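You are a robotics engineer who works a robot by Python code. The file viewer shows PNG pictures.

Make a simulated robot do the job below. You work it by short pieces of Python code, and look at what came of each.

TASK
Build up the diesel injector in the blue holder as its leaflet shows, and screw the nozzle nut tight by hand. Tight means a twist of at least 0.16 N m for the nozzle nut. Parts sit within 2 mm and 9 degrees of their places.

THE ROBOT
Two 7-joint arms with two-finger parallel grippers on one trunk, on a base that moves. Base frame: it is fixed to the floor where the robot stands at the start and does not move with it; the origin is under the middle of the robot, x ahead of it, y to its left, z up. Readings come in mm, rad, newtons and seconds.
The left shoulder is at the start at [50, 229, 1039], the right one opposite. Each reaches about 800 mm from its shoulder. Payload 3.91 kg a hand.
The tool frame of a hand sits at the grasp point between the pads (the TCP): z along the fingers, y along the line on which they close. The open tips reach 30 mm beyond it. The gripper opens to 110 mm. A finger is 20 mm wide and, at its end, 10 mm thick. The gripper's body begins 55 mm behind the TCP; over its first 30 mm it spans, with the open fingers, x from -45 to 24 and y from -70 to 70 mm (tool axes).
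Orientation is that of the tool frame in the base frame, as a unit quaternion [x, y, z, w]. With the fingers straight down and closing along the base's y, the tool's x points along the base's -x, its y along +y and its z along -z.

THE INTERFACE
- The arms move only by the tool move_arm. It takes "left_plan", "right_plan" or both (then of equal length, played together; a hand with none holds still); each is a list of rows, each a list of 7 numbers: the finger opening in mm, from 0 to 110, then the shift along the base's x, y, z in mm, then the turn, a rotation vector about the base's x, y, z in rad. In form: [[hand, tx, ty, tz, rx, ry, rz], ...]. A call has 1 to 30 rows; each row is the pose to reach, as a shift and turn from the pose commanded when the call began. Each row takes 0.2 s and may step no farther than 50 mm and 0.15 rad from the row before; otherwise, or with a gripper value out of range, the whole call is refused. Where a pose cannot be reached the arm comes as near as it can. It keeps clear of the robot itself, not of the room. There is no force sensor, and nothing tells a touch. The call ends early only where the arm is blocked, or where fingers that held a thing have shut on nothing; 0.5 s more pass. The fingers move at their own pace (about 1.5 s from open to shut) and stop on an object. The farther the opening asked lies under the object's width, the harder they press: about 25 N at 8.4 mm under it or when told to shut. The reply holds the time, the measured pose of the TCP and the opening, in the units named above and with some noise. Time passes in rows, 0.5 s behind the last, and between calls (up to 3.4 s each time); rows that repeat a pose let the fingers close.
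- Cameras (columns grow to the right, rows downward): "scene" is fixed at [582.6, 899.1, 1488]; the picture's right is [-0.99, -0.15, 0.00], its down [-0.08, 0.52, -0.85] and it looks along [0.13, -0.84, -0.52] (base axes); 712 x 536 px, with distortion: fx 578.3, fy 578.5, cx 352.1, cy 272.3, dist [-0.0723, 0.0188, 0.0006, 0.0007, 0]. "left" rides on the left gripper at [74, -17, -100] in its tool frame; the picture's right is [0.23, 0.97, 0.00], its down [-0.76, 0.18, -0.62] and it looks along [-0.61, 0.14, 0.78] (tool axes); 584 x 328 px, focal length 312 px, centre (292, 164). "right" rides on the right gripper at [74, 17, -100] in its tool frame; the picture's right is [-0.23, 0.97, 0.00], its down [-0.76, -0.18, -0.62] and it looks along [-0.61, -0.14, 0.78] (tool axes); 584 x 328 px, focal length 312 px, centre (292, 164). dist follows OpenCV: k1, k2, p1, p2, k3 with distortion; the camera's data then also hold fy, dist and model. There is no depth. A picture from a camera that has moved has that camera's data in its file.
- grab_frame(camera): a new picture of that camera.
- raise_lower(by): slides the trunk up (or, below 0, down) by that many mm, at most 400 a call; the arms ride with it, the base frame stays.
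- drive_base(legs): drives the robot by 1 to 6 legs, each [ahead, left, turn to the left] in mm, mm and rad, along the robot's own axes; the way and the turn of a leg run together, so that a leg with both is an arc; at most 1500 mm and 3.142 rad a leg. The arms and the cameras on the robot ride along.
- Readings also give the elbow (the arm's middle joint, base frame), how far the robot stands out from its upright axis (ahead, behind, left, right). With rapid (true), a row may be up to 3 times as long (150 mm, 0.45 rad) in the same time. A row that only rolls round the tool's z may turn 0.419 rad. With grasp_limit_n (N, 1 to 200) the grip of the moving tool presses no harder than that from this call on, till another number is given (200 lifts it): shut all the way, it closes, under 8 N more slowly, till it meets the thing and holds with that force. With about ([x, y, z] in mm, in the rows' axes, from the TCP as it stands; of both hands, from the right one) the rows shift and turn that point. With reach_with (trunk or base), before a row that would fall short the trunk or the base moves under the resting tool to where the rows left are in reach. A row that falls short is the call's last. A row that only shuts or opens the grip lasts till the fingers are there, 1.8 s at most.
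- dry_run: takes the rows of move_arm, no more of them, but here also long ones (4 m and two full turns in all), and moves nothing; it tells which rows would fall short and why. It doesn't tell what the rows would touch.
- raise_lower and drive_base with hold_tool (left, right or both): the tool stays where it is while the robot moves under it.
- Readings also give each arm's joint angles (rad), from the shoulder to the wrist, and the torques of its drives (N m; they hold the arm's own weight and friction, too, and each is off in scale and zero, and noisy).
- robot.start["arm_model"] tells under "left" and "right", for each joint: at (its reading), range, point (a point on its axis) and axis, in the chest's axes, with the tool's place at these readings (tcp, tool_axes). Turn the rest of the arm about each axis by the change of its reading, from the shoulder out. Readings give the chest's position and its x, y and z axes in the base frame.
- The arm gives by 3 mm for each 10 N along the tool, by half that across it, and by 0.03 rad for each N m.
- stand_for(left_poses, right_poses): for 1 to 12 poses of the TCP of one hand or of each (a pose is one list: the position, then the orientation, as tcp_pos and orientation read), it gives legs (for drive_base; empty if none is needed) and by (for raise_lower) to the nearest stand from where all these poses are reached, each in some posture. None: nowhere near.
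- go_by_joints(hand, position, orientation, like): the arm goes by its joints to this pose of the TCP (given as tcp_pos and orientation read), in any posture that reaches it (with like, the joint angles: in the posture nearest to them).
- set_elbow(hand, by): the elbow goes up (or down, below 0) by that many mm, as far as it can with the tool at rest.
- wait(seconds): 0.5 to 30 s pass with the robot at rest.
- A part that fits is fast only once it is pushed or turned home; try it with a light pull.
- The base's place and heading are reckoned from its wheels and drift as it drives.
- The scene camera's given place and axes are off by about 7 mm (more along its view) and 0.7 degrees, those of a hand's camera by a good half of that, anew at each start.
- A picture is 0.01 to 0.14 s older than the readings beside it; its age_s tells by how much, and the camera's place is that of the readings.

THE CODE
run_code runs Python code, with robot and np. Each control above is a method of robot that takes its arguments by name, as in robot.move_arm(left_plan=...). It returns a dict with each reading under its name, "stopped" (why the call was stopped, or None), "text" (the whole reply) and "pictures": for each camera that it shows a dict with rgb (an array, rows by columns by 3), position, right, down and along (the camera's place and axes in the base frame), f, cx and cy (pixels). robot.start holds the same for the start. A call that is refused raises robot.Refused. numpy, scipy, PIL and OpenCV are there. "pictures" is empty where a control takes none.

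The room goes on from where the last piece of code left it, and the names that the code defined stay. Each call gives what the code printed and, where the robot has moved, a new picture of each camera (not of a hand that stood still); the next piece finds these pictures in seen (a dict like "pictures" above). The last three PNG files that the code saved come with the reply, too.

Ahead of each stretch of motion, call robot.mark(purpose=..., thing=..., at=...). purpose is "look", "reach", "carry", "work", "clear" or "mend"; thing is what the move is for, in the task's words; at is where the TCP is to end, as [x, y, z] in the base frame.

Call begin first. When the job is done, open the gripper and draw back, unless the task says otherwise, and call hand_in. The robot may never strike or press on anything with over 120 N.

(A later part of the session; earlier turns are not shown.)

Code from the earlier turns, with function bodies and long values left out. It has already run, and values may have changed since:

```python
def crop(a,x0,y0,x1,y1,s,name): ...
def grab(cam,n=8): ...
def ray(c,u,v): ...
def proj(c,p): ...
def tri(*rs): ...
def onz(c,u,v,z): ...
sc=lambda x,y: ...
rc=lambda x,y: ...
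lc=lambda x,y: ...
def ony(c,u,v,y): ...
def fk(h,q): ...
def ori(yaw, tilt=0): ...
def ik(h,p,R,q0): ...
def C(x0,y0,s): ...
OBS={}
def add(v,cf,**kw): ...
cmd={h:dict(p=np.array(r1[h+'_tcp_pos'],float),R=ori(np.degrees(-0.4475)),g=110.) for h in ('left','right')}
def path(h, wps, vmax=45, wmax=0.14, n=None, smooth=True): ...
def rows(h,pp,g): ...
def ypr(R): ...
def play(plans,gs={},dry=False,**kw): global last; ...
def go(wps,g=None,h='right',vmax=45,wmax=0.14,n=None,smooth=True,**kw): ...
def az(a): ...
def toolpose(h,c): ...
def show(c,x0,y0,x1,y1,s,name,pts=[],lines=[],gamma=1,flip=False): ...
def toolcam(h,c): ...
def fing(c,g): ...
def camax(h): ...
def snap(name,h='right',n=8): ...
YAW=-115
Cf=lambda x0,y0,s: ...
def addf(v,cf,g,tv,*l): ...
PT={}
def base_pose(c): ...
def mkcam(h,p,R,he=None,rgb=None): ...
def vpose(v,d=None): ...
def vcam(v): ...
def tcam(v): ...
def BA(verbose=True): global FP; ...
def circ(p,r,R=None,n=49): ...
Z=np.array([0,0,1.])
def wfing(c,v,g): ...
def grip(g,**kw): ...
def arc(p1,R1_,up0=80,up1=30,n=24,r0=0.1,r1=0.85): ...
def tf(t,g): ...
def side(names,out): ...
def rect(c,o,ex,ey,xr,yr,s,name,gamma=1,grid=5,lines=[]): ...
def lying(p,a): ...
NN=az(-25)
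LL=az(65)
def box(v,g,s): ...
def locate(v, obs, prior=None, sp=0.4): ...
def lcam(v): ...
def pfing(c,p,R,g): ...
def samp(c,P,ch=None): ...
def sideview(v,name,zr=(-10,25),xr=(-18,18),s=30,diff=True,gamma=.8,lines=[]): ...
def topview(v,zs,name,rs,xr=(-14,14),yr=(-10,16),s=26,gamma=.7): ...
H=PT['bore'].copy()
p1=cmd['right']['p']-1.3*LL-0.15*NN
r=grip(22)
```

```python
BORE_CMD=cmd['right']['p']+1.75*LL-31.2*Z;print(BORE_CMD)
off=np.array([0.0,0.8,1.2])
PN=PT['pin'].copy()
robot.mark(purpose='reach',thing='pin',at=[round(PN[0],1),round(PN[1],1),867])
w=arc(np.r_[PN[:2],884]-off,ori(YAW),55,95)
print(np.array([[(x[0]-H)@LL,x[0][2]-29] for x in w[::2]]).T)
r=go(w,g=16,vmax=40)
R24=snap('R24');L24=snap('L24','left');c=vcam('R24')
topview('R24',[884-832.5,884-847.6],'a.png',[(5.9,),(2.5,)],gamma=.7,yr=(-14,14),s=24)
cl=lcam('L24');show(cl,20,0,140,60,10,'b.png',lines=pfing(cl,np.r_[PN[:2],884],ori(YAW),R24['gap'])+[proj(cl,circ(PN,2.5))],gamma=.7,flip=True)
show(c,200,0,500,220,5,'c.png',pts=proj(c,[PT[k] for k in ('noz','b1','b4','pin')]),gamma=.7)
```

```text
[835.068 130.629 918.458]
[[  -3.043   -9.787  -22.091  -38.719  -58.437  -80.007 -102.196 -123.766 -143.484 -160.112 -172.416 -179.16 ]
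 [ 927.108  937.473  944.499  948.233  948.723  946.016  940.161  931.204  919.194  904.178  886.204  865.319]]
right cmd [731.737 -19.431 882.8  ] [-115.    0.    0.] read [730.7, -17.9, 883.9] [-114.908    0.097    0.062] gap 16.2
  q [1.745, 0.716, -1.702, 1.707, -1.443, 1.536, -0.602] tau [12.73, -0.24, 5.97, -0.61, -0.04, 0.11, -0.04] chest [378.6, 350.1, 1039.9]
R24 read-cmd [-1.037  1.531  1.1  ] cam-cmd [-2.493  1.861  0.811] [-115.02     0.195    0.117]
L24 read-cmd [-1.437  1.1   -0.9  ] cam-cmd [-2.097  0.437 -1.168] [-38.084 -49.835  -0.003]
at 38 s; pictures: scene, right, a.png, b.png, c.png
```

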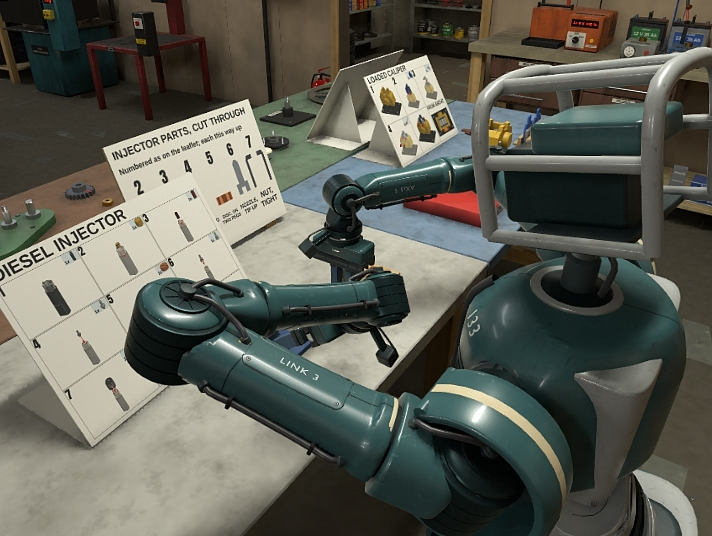

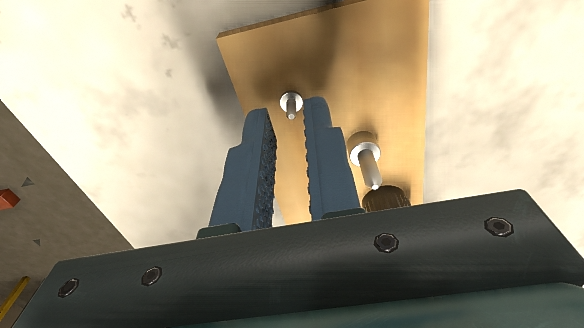

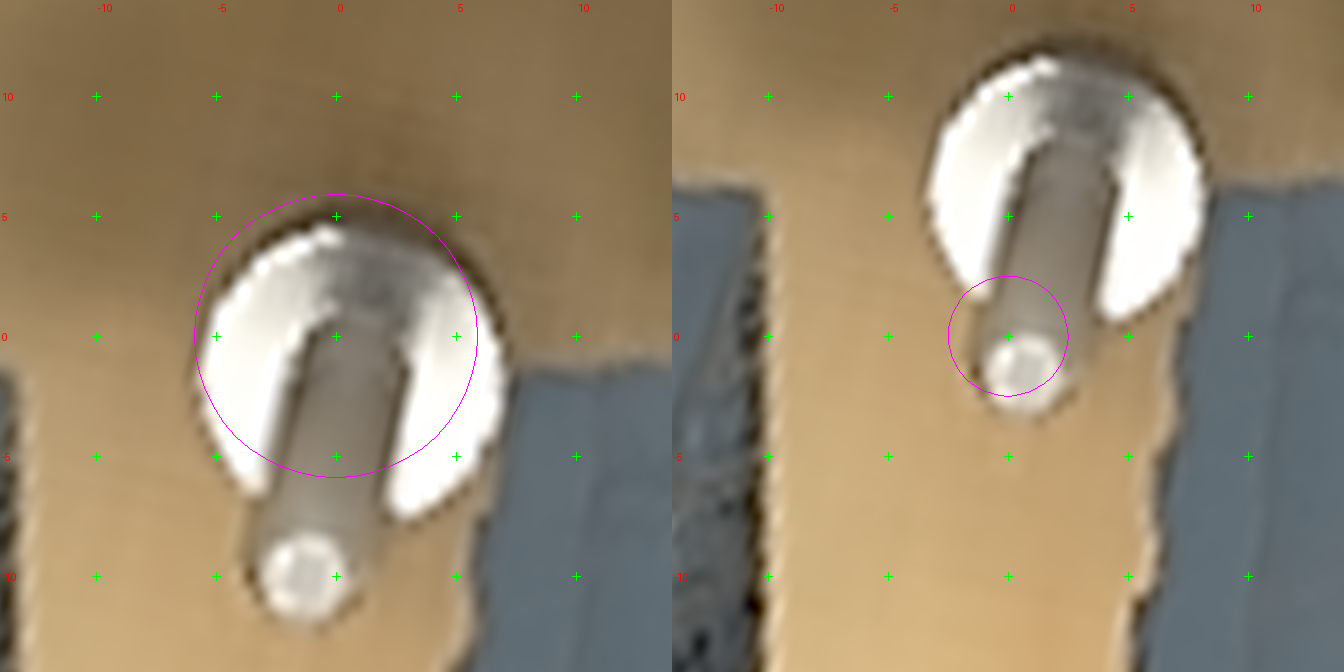

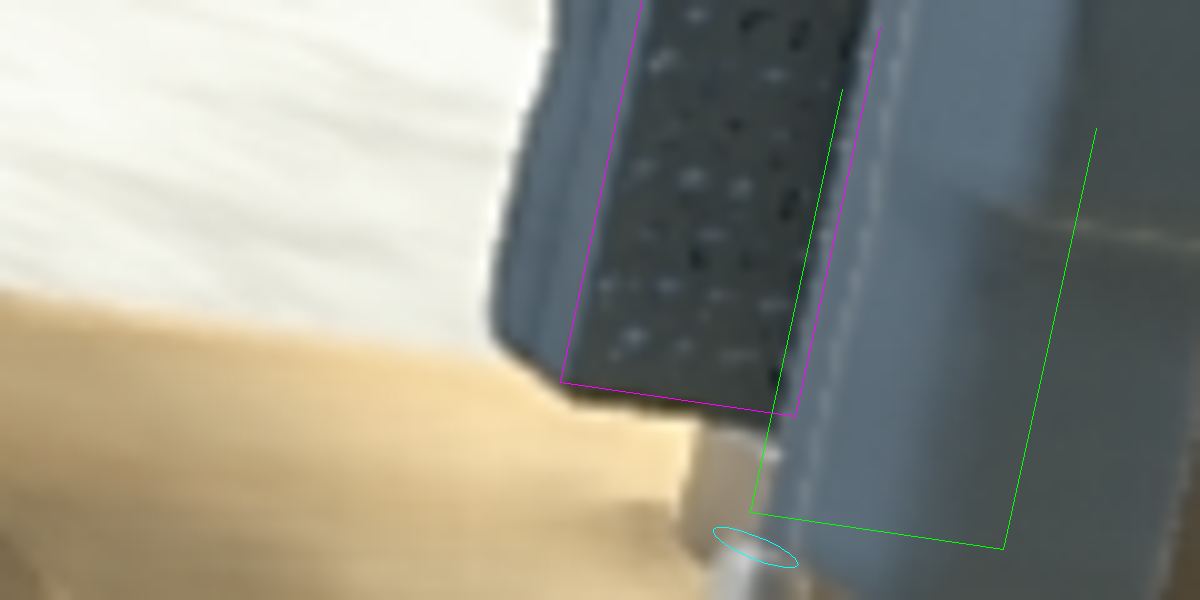

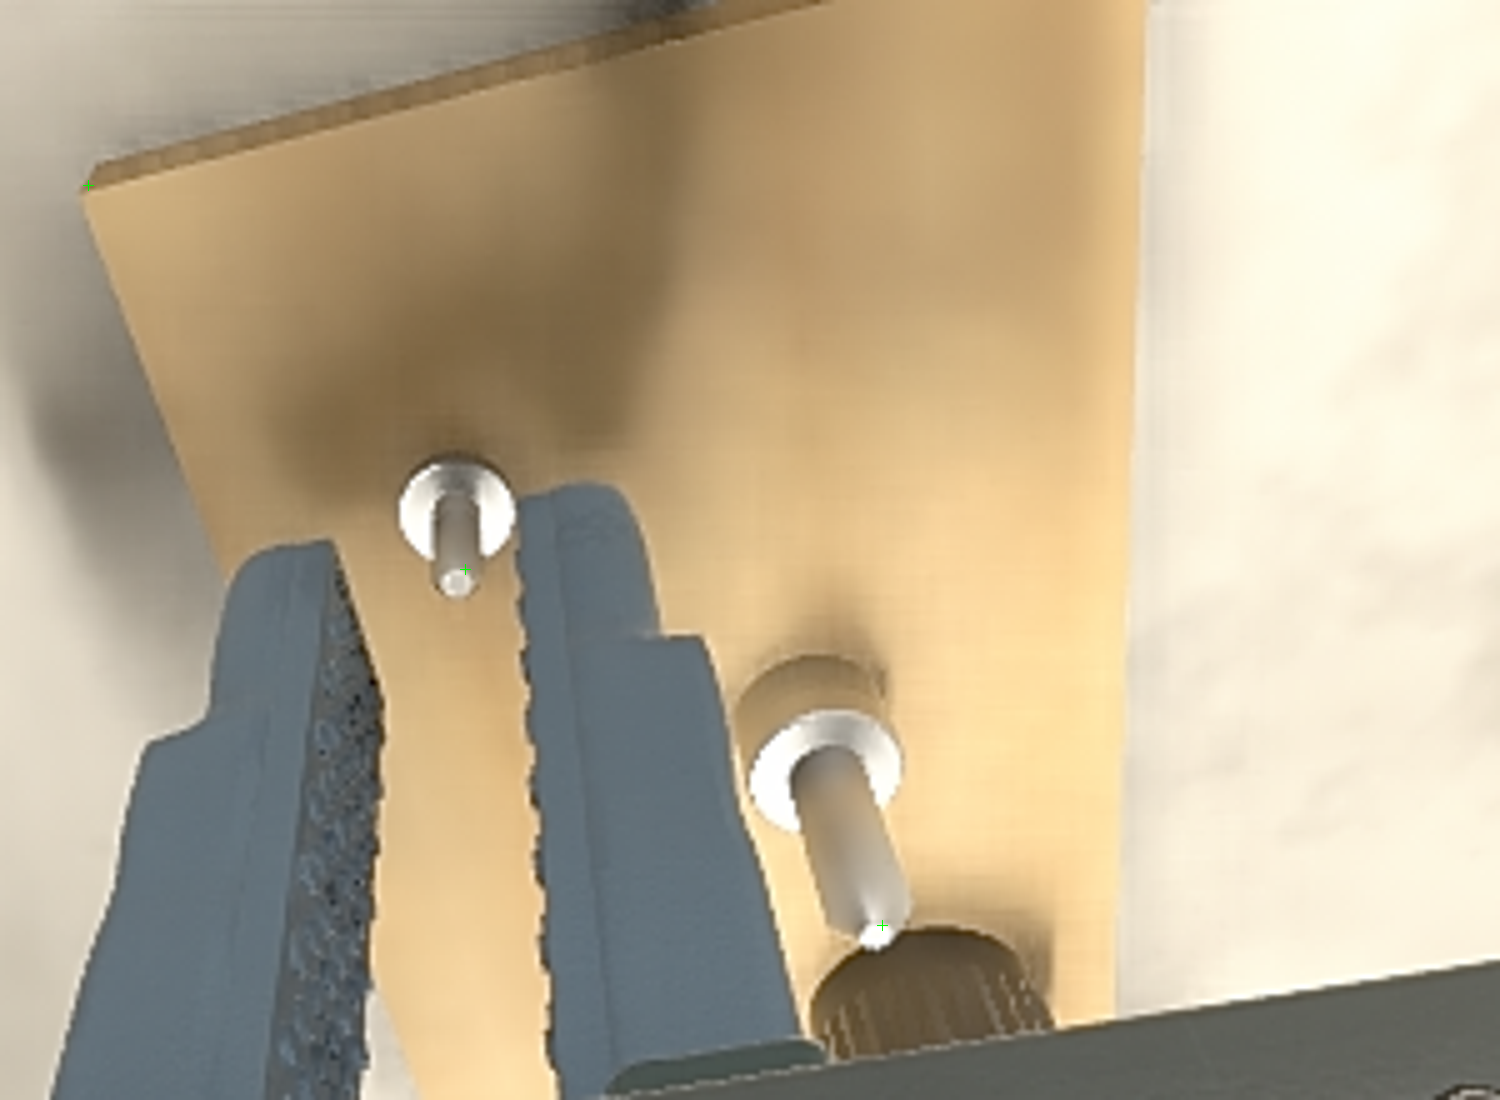

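```python
add('R24',C(200,0,5),b1=(79,195),pin=(456,583),noz=(876,935))
Cfl=lambda x0,y0,x1,y1,s:(lambda x,y:(x1-x/s-.5,y1-y/s-.5))
addf('L3',Cfl(20,0,140,60,10),16.2,'R24',(1,1,(574,403)))
BA(False);H=PT['bore'].copy();LP=vpose('L3');LBG=lcam('L3')
p,R=vpose('R24');off=p-cmd['right']['p'];print(off,ypr(R),R.inv().apply(PT['pin']-p),PT['pin'],H)
tgt=np.r_[PT['pin'][:2],PT['pin'][2]-11+30];tgt[:2]-=R.apply([0,0,24])[:2]
robot.mark(purpose='reach',thing='pin',at=tgt.round(1).tolist())
r=go([(tgt-off+8*Z,ori(YAW)),(tgt-off,ori(YAW))],g=12.5,vmax=9)
R25=snap('R25')
topview('R25',[34,19],'a.png',[(5.9,),(2.5,)],gamma=.6,yr=(-14,14),s=24)
```

```text
[-1.095  1.61   0.305] [-114.975    0.152    0.11 ] [-0.503  0.983 35.086] [731.421 -18.637 848.02 ] [834.698 131.145 919.559]
right cmd [732.448 -20.285 866.715] [-115.    0.    0.] read [733.2, -19.0, 867.3] [-114.908    0.097    0.062] gap 12.3
  q [1.717, 0.714, -1.712, 1.703, -1.468, 1.51, -0.606] tau [12.5, 0.25, 6.22, -0.26, -0.11, -0.11, 0.03] chest [378.5, 350.1, 1039.9]
R25 read-cmd [0.752 1.285 0.585] cam-cmd [-0.676  0.446  0.692] [-114.866    0.065    0.03 ]
at 39 s; pictures: scene, right, a.png
```

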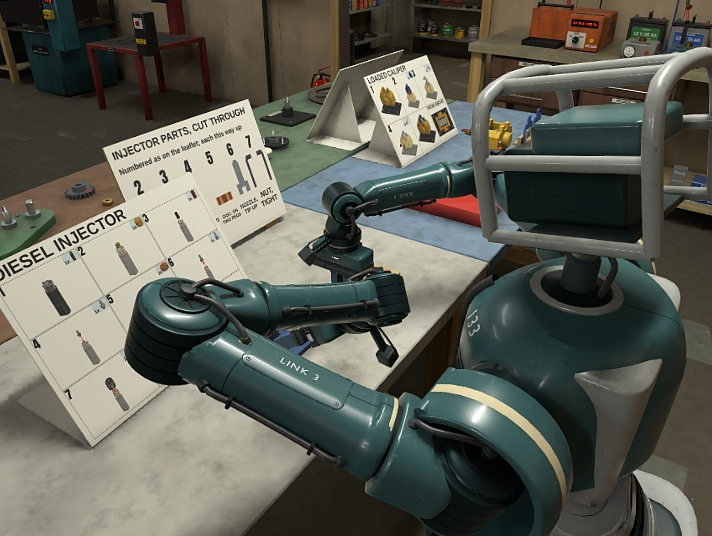

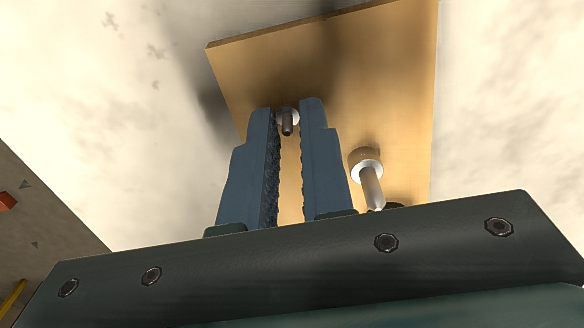

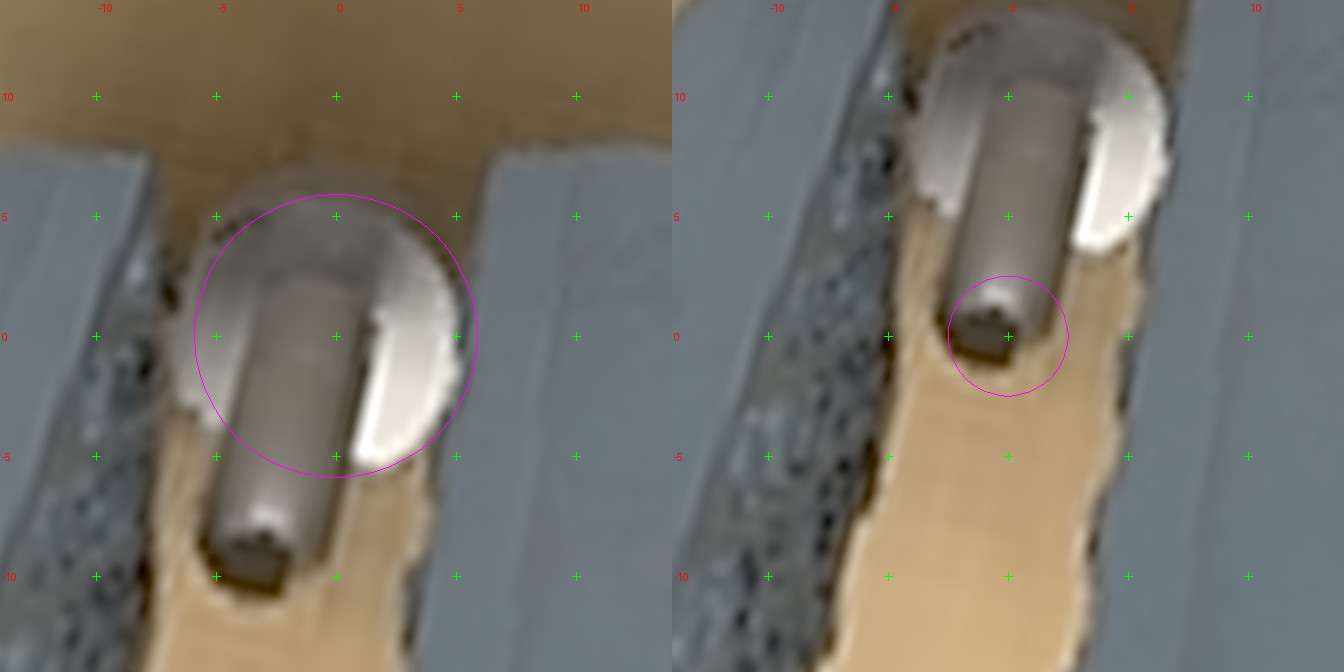

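```python
Rc=cmd['right']['R']
r=play({'right':[(cmd['right']['p']+Rc.apply([0,-0.6,0]),Rc)]*2},{'right':[12.5,2.3]})
R26=snap('R26')
robot.mark(purpose='carry',thing='pin',at=(H+34*Z).round(1).tolist())
r=go([(cmd['right']['p']+4*Z,Rc)],n=2)
R27=snap('R27')
for v in ('R26','R27'):
    t=tcam(v);show(t,265,95,315,155,14,f'/tmp/w/{v}.bmp',lines=[proj(t,circ([0,0,19],2.5)),proj(t,circ([0,0,34],5.9))],gamma=.5)
side(['/tmp/w/R26.bmp','/tmp/w/R27.bmp'],'a.png')
```

```text
right cmd [731.904 -20.031 866.715] [-115.    0.    0.] read [731.6, -19.9, 867.6] [-114.908    0.062   -0.097] gap 4.6
  q [1.717, 0.716, -1.712, 1.703, -1.466, 1.511, -0.606] tau [13.01, -0.21, 6.41, -0.35, -0.11, -0.07, 0.01] chest [378.6, 350.0, 1039.9]
R26 read-cmd [-0.304  0.131  0.885] cam-cmd [ 0.085 -0.148  1.548] [-114.953    0.085    0.09 ]
right cmd [731.904 -20.031 870.715] [-115.    0.    0.] read [731.9, -20.5, 869.8] [-114.908    0.062   -0.097] gap 4.6
  q [1.723, 0.716, -1.709, 1.702, -1.461, 1.517, -0.607] tau [13.54, 0.45, 6.55, -0.77, -0.31, 0.08, -0.07] chest [378.5, 350.1, 1039.9]
R27 read-cmd [-0.004 -0.469 -0.915] cam-cmd [-1.215  0.193  0.263] [-114.881    0.17     0.002]
at 40 s; pictures: scene, right, a.png
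```

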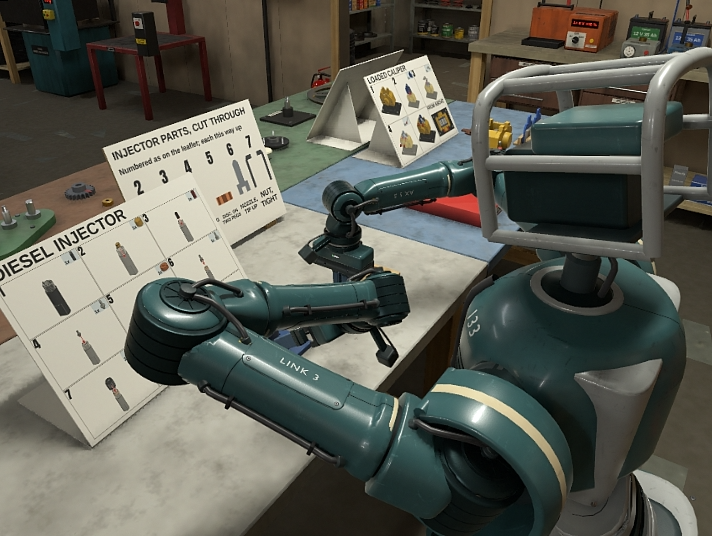

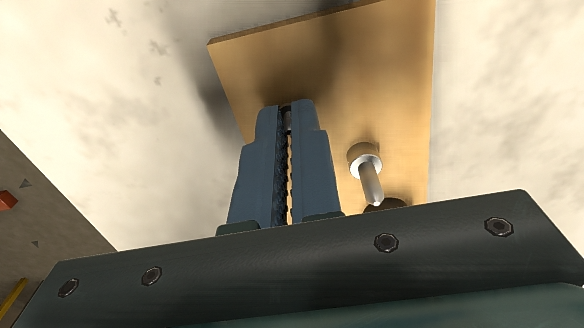

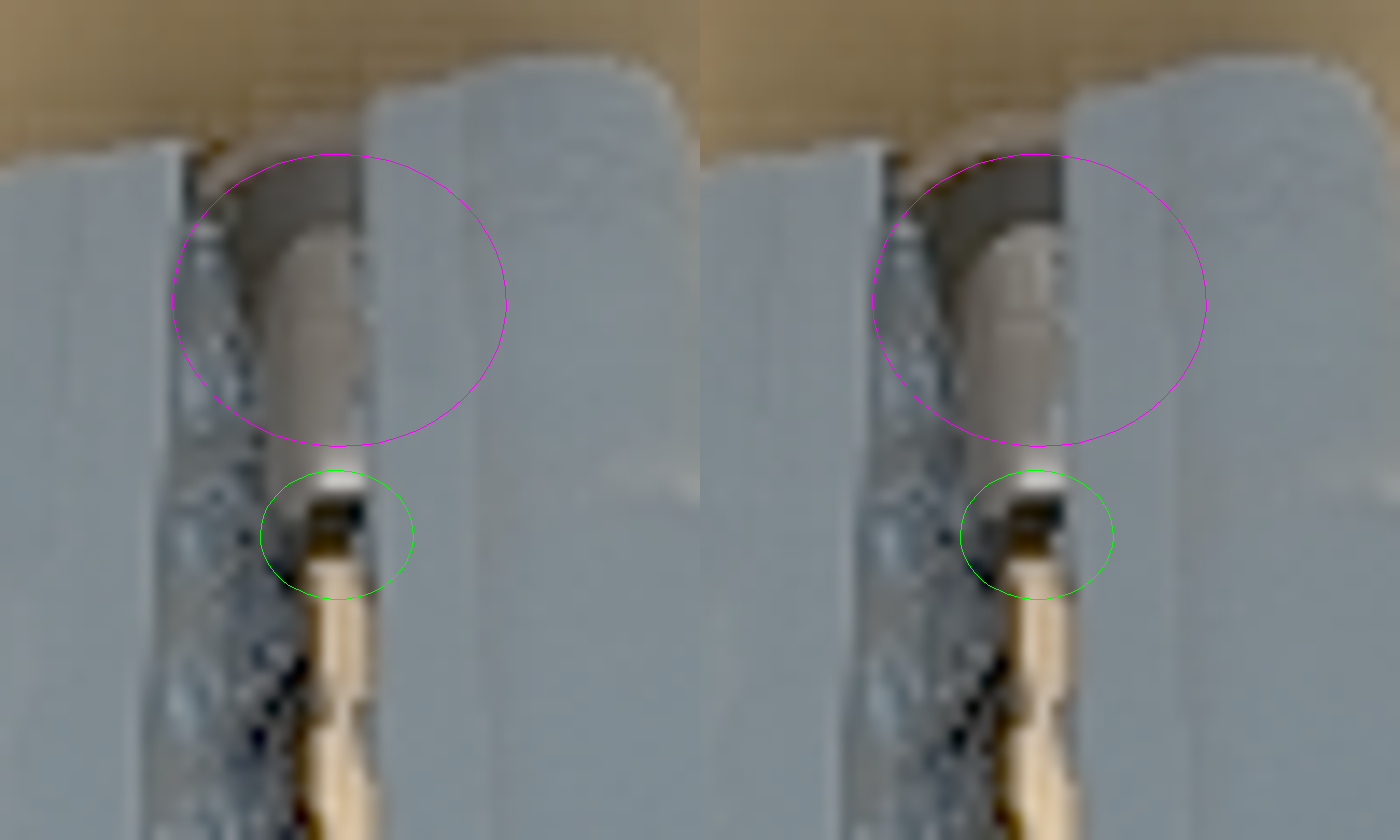

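```python
def lift_arc(h0,p1,R1_,up0,up1,**k):
    sv=dict(cmd['right']);cmd['right']=dict(sv,p=sv['p']+h0*Z)
    w=[(cmd['right']['p'],sv['R'])]+arc(p1,R1_,up0,up1,**k);cmd['right']=sv;return w
w=lift_arc(14,BORE_CMD+52*Z-0.3*LL,ori(YAW),95,35)
print(np.array([[(x[0]-H)@LL,x[0][2]-44] for x in w[::2]]).T)
r=go(w,vmax=28);print(r['time_s'])
R28=snap('R28');L28=snap('L28','left')
sideview('L28','a.png',xr=(-14,14),zr=(-6,26),s=26)
topview('R28',[52,34],'b.png',[(6.3,10.5),(5.9,)],gamma=.6)
```

```text
[[-180.454 -176.916 -167.133 -152.354 -133.828 -112.805  -90.533  -68.261  -47.237  -28.712  -13.933   -4.15    -0.612]
 [ 840.715  863.027  882.483  899.113  912.945  924.01   932.337  937.955  940.895  941.186  938.857  933.938  926.458]]
right cmd [834.941 130.357 970.458] [-115.    0.    0.] read [836.6, 132.8, 971.5] [-114.908    0.062   -0.097] gap 4.6
  q [1.855, 0.134, -1.609, 1.196, -1.309, 1.672, -0.513] tau [14.56, 1.41, 5.67, -0.72, -0.06, -0.07, 0.0] chest [378.5, 350.0, 1040.1]
42.8
R28 read-cmd [1.659 2.443 1.042] cam-cmd [0.519 1.376 1.364] [-114.915    0.115    0.095]
L28 read-cmd [-1.537  0.9   -0.9  ] cam-cmd [-2.215  0.307 -1.169] [-38.121 -49.832   0.024]
at 43 s; pictures: scene, right, a.png, b.png
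```

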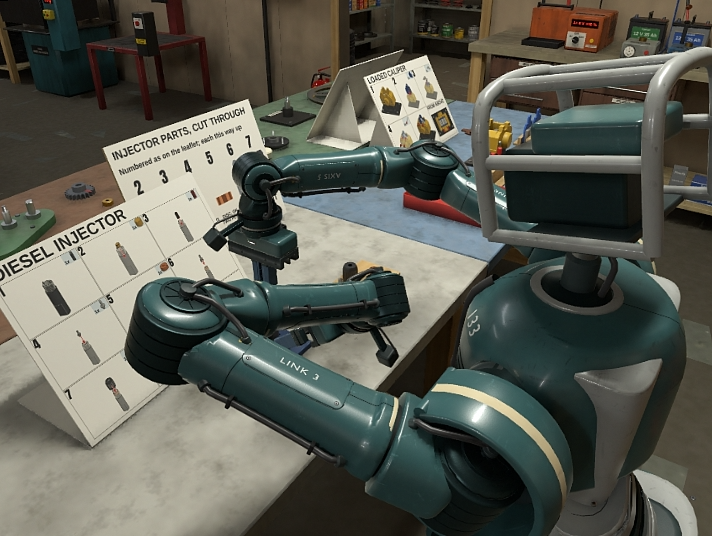

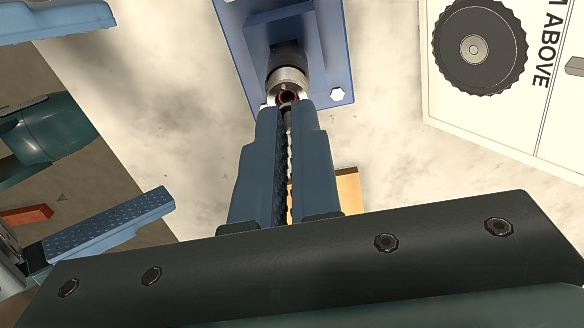

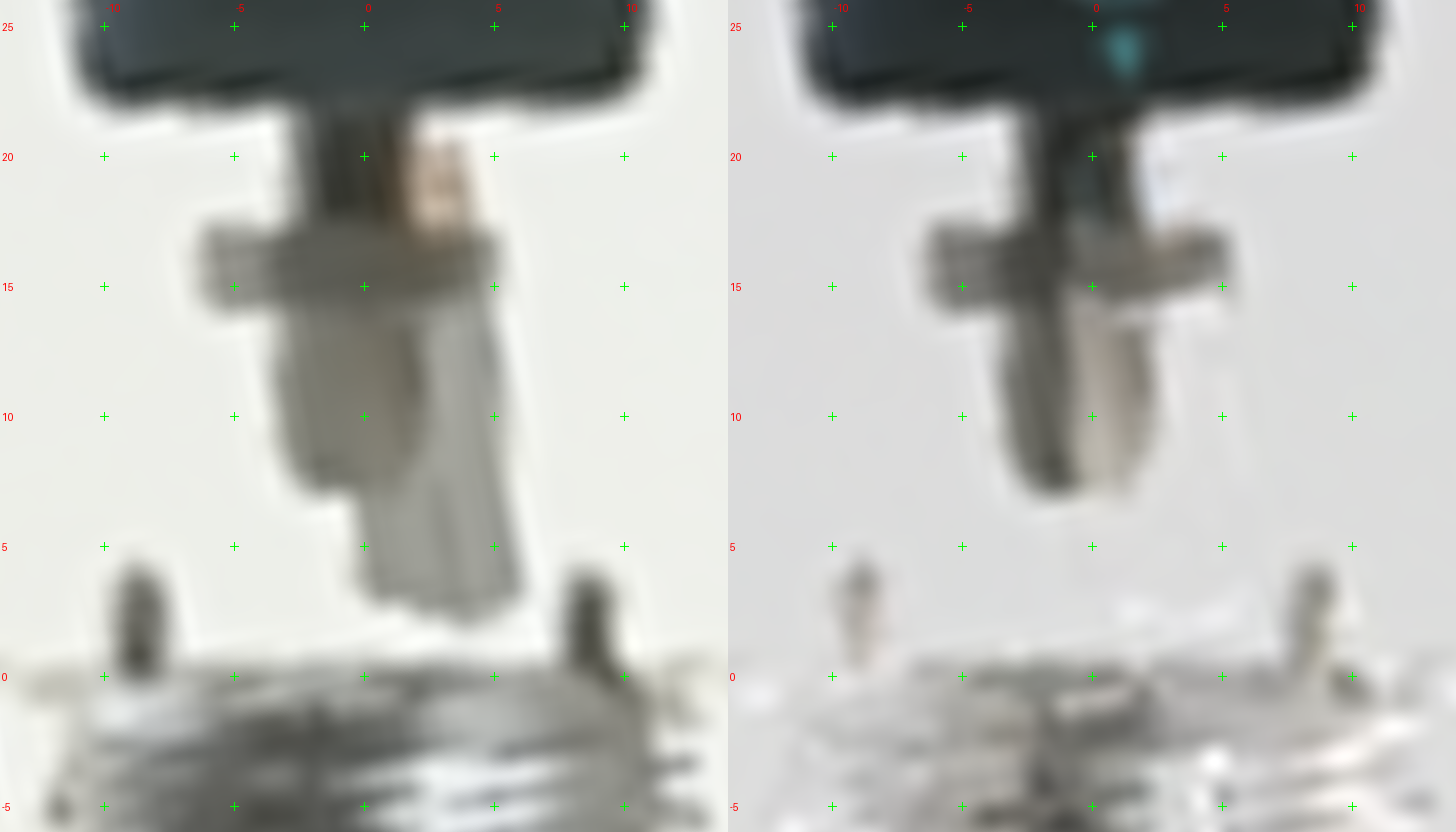

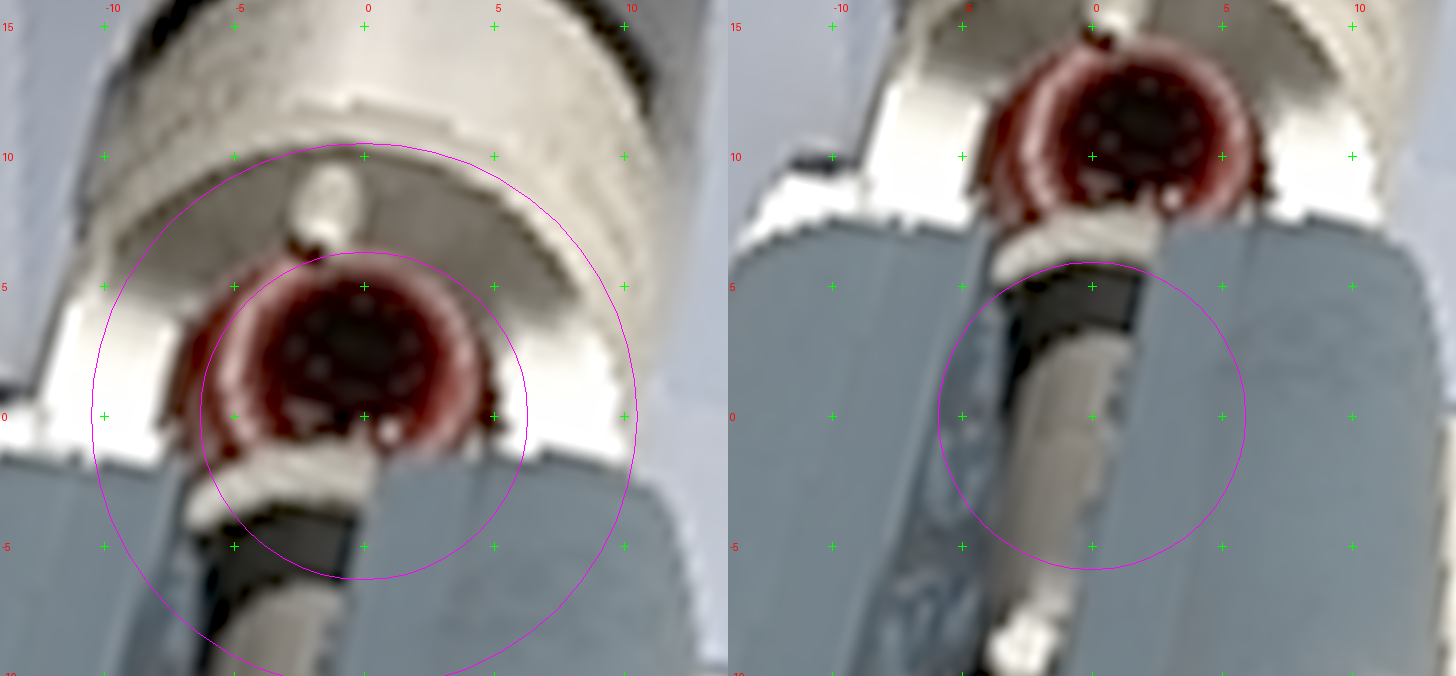

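```python
p1=cmd['right']['p']-0.4*LL-1.0*NN
r=go([(p1-4*Z,ori(YAW)),(p1-9*Z,ori(YAW))],vmax=5);print(r['time_s'])
R29=snap('R29');L29=snap('L29','left')
sideview('L29','a.png',xr=(-14,14),zr=(-6,18),s=26)
topview('R29',[43],'b.png',[(6.3,10.5)],gamma=.6,s=30)
```

```text
right cmd [833.866 130.417 961.458] [-115.    0.    0.] read [835.9, 128.5, 962.3] [-114.908    0.097    0.062] gap 4.6
  q [1.84, 0.143, -1.616, 1.216, -1.319, 1.655, -0.506] tau [14.41, 0.71, 5.51, -1.25, -0.01, -0.02, -0.06] chest [378.6, 350.0, 1040.1]
43.6
R29 read-cmd [ 2.034 -1.917  0.842] cam-cmd [0.065 0.121 0.583] [-114.988    0.021    0.105]
L29 read-cmd [-1.437  1.    -0.9  ] cam-cmd [-2.103  0.429 -1.185] [-38.095 -49.826   0.006]
at 44 s; pictures: scene, right, a.png, b.png
```

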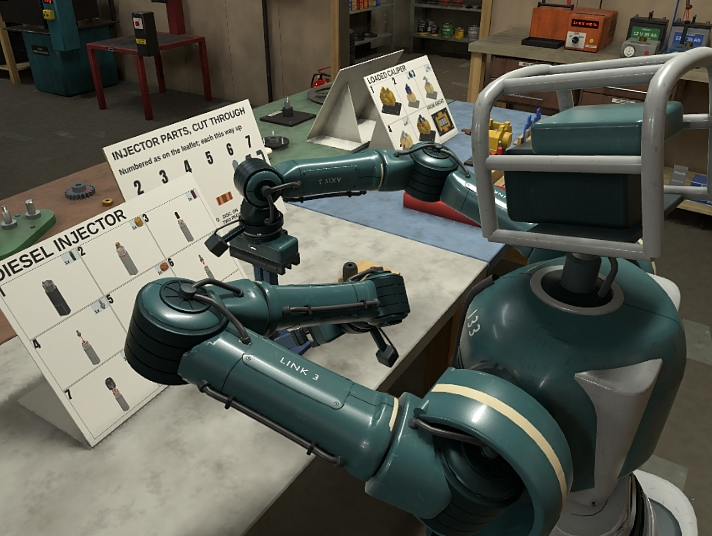

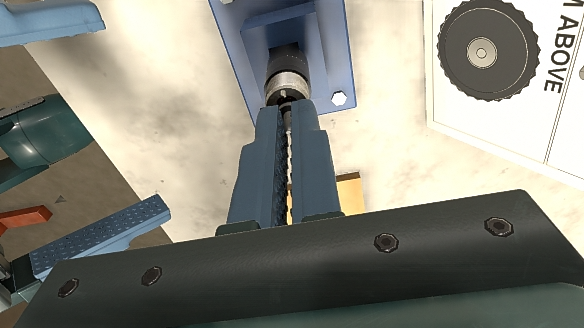

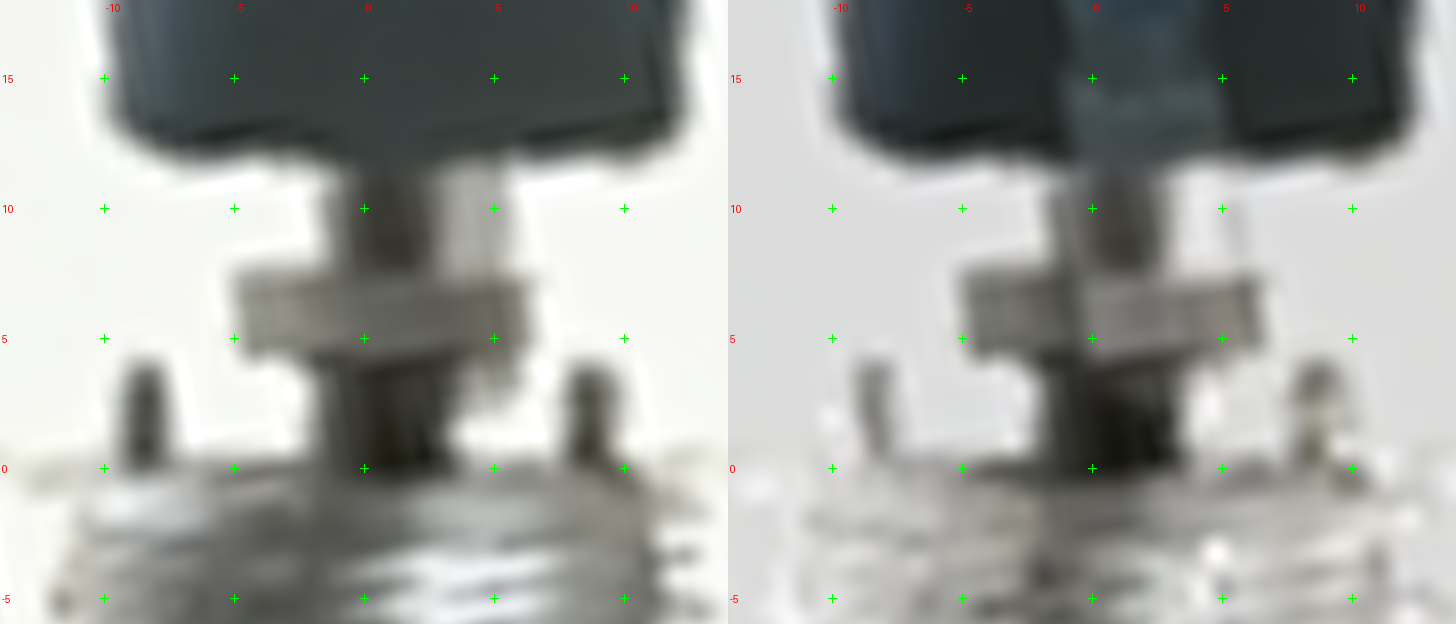

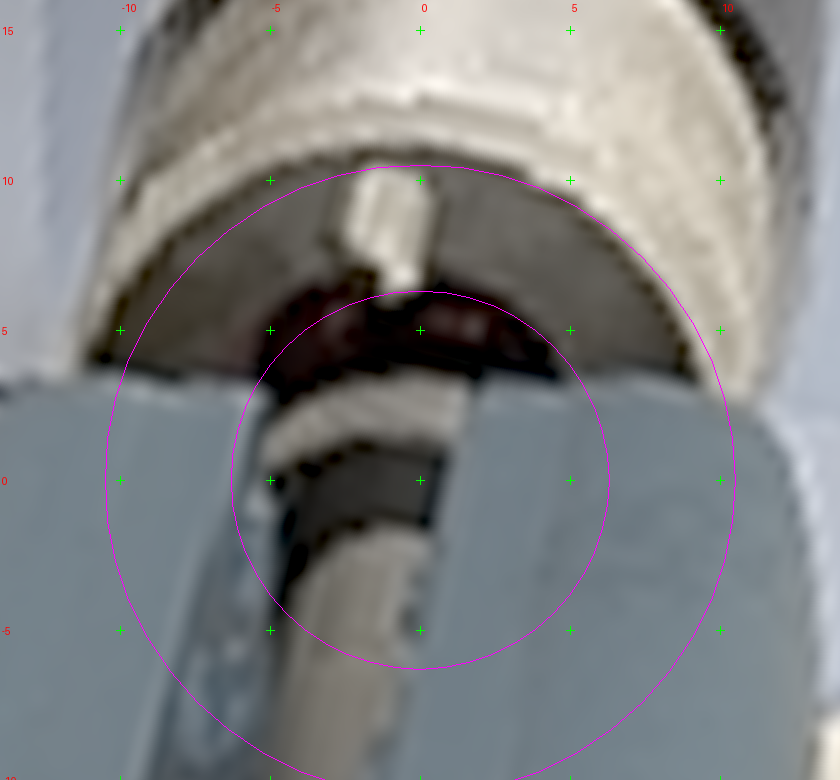

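```python
p1=cmd['right']['p']+0.6*LL-0.7*NN
r=play({'right':[(p1-d*Z,ori(YAW)) for d in (0.8,2.2,4,5.8,7.0)]});print(r['time_s'])
R30=snap('R30');L30=snap('L30','left')
sideview('L30','a.png',xr=(-14,14),zr=(-6,12),s=26)
topview('R30',[35.3],'b.png',[(6.3,10.5)],gamma=.6,s=30)
```

```text
right cmd [833.485 131.256 954.458] [-115.    0.    0.] read [835.3, 133.4, 953.3] [-114.908    0.097    0.062] gap 4.6
  q [1.845, 0.145, -1.646, 1.232, -1.304, 1.627, -0.497] tau [14.27, 1.68, 5.72, -0.6, 0.07, -0.09, 0.04] chest [378.6, 350.0, 1039.7]
44.9
R30 read-cmd [ 1.815  2.144 -1.158] cam-cmd [0.242 1.333 1.106] [-114.932    0.081    0.101]
L30 read-cmd [-1.437  1.    -0.9  ] cam-cmd [-2.107  0.321 -1.179] [-38.102 -49.829   0.009]
at 45 s; pictures: scene, right, a.png, b.png
```

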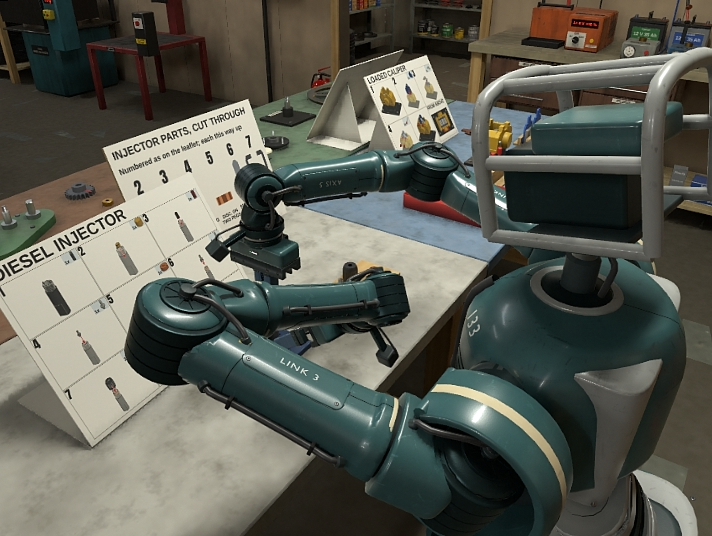

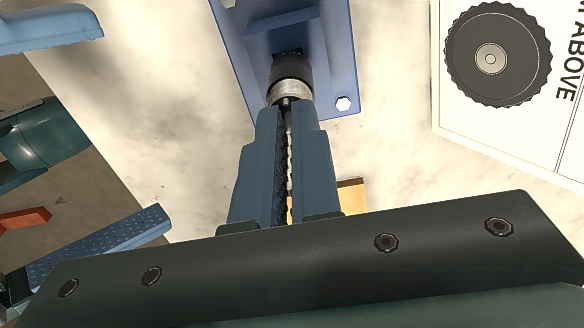

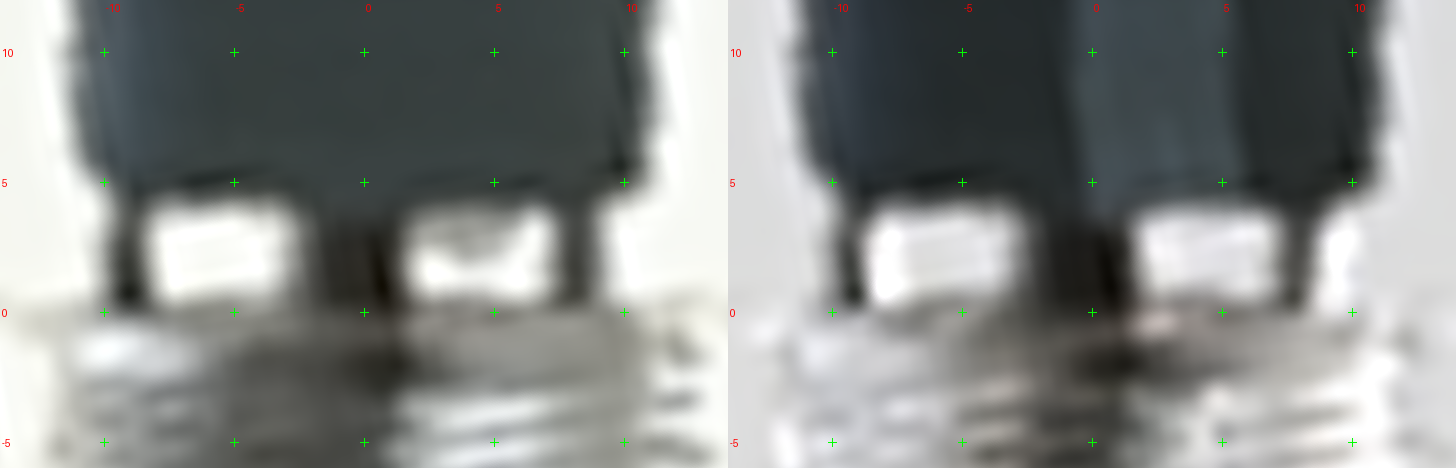

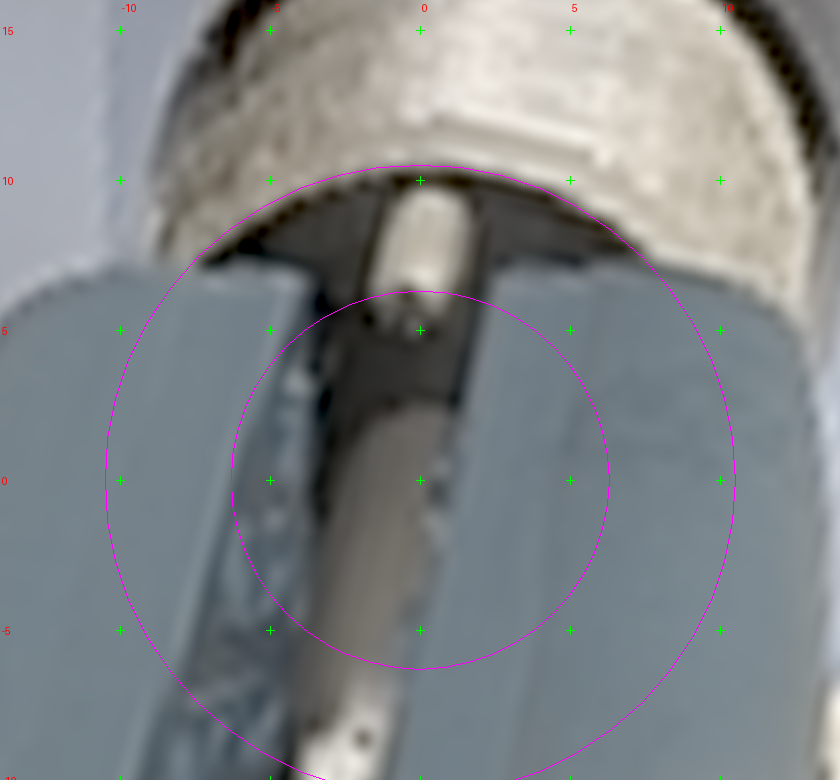

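```python
robot.mark(purpose='clear',thing='pin',at=(H+35*Z).round(1).tolist())
r=grip(26)
R31=snap('R31');L31=snap('L31','left')
topview('R31',[35],'b.png',[(6.3,10.5)],gamma=.7,s=30,yr=(-14,14))
sideview('L31','a.png',xr=(-14,14),zr=(-6,12),s=26)
c=vcam('R1')
D=onz(c,*OBS['R1','disc'],838);d1=onz(c,*OBS['R1','dh1'],838);d2=onz(c,*OBS['R1','dh2'],838);print(D,np.degrees(np.arctan2(*(d2-d1)[1::-1])),np.linalg.norm(d2-d1))
```

```text
right cmd [833.485 131.256 954.458] [-115.    0.    0.] read [835.3, 133.5, 953.2] [-114.908    0.097    0.062] gap 25.7
  q [1.845, 0.145, -1.646, 1.234, -1.304, 1.627, -0.497] tau [14.56, 1.54, 5.66, -0.94, -0.01, -0.01, 0.01] chest [378.6, 350.0, 1039.7]
R31 read-cmd [ 1.815  2.244 -1.258] cam-cmd [0.137 1.346 1.001] [-114.935    0.086    0.097]
L31 read-cmd [-1.437  1.1   -0.9  ] cam-cmd [-2.1    0.433 -1.17 ] [-38.093 -49.833   0.006]
[ 687.431 -160.992  838.   ] -33.65279763797507 17.543513515388828
at 46 s; pictures: scene, right, b.png, a.png
```

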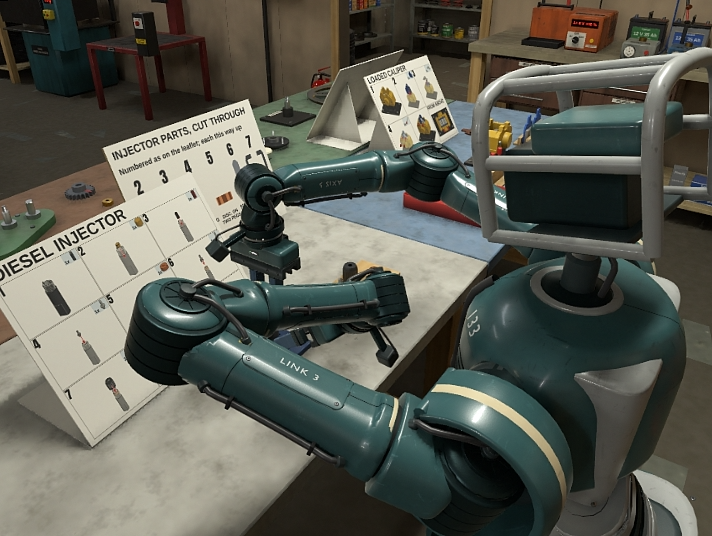

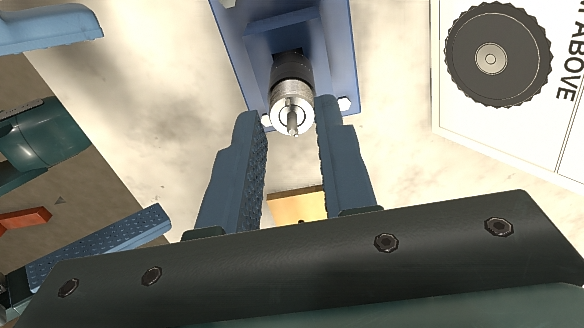

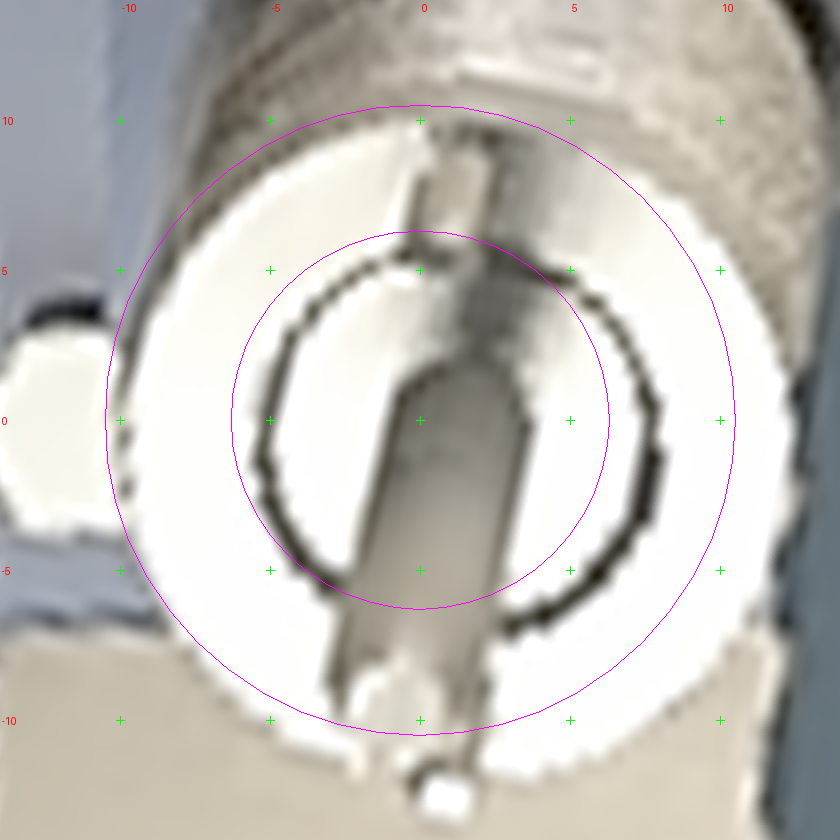

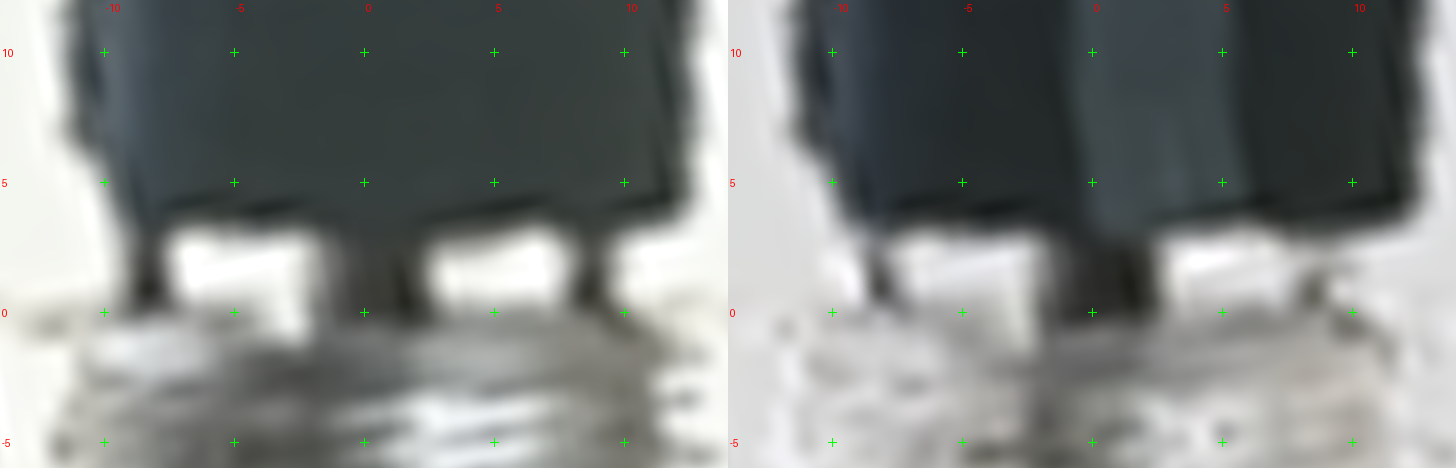

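```python
off=np.array([0.3,0.9,1.2])
robot.mark(purpose='reach',thing='disc',at=[round(D[0],1),round(D[1],1),861])
w=lift_arc(10,np.r_[D[:2],905]-off,ori(-33.6),40,60,r0=.12,r1=.95)+[(np.r_[D[:2],880]-off,ori(-33.6))]
print(np.array([[(x[0]-H)@LL,x[0][2]-29] for x in w[::2]]).T)
r=go(w,g=34,vmax=42)
R32=snap('R32');c=vcam('R32')
topview('R32',[42,50.5],'a.png',[(11.25,8.6),(11.25,)],gamma=.8,yr=(-16,18),xr=(-15,15),s=24)
show(c,150,0,500,220,4,'c.png',pts=proj(c,[PT[k] for k in ('b2','knot','nut')]),gamma=.7)
```

```text
[[  -0.412   -6.856  -24.673  -51.589  -85.328 -123.616 -164.179 -204.741 -243.03  -276.769 -303.684 -321.501 -327.946]
 [ 935.458  943.813  949.021  951.293  950.843  947.884  942.629  935.291  926.082  915.215  902.904  889.362  874.8  ]]
right cmd [ 687.131 -161.892  878.8  ] [-33.6   0.    0. ] read [689.4, -160.7, 877.8] [-33.354   0.176   0.187] gap 33.5
  q [1.669, 0.979, -1.62, 1.559, -1.515, 1.604, -2.426] tau [12.01, 0.02, 6.17, 0.34, -0.08, -0.04, -0.03] chest [378.5, 350.0, 1039.7]
R32 read-cmd [ 2.269  1.192 -1.   ] cam-cmd [-0.197  1.099 -0.162] [-33.436   0.111   0.06 ]
at 49 s; pictures: scene, right, a.png, c.png
```

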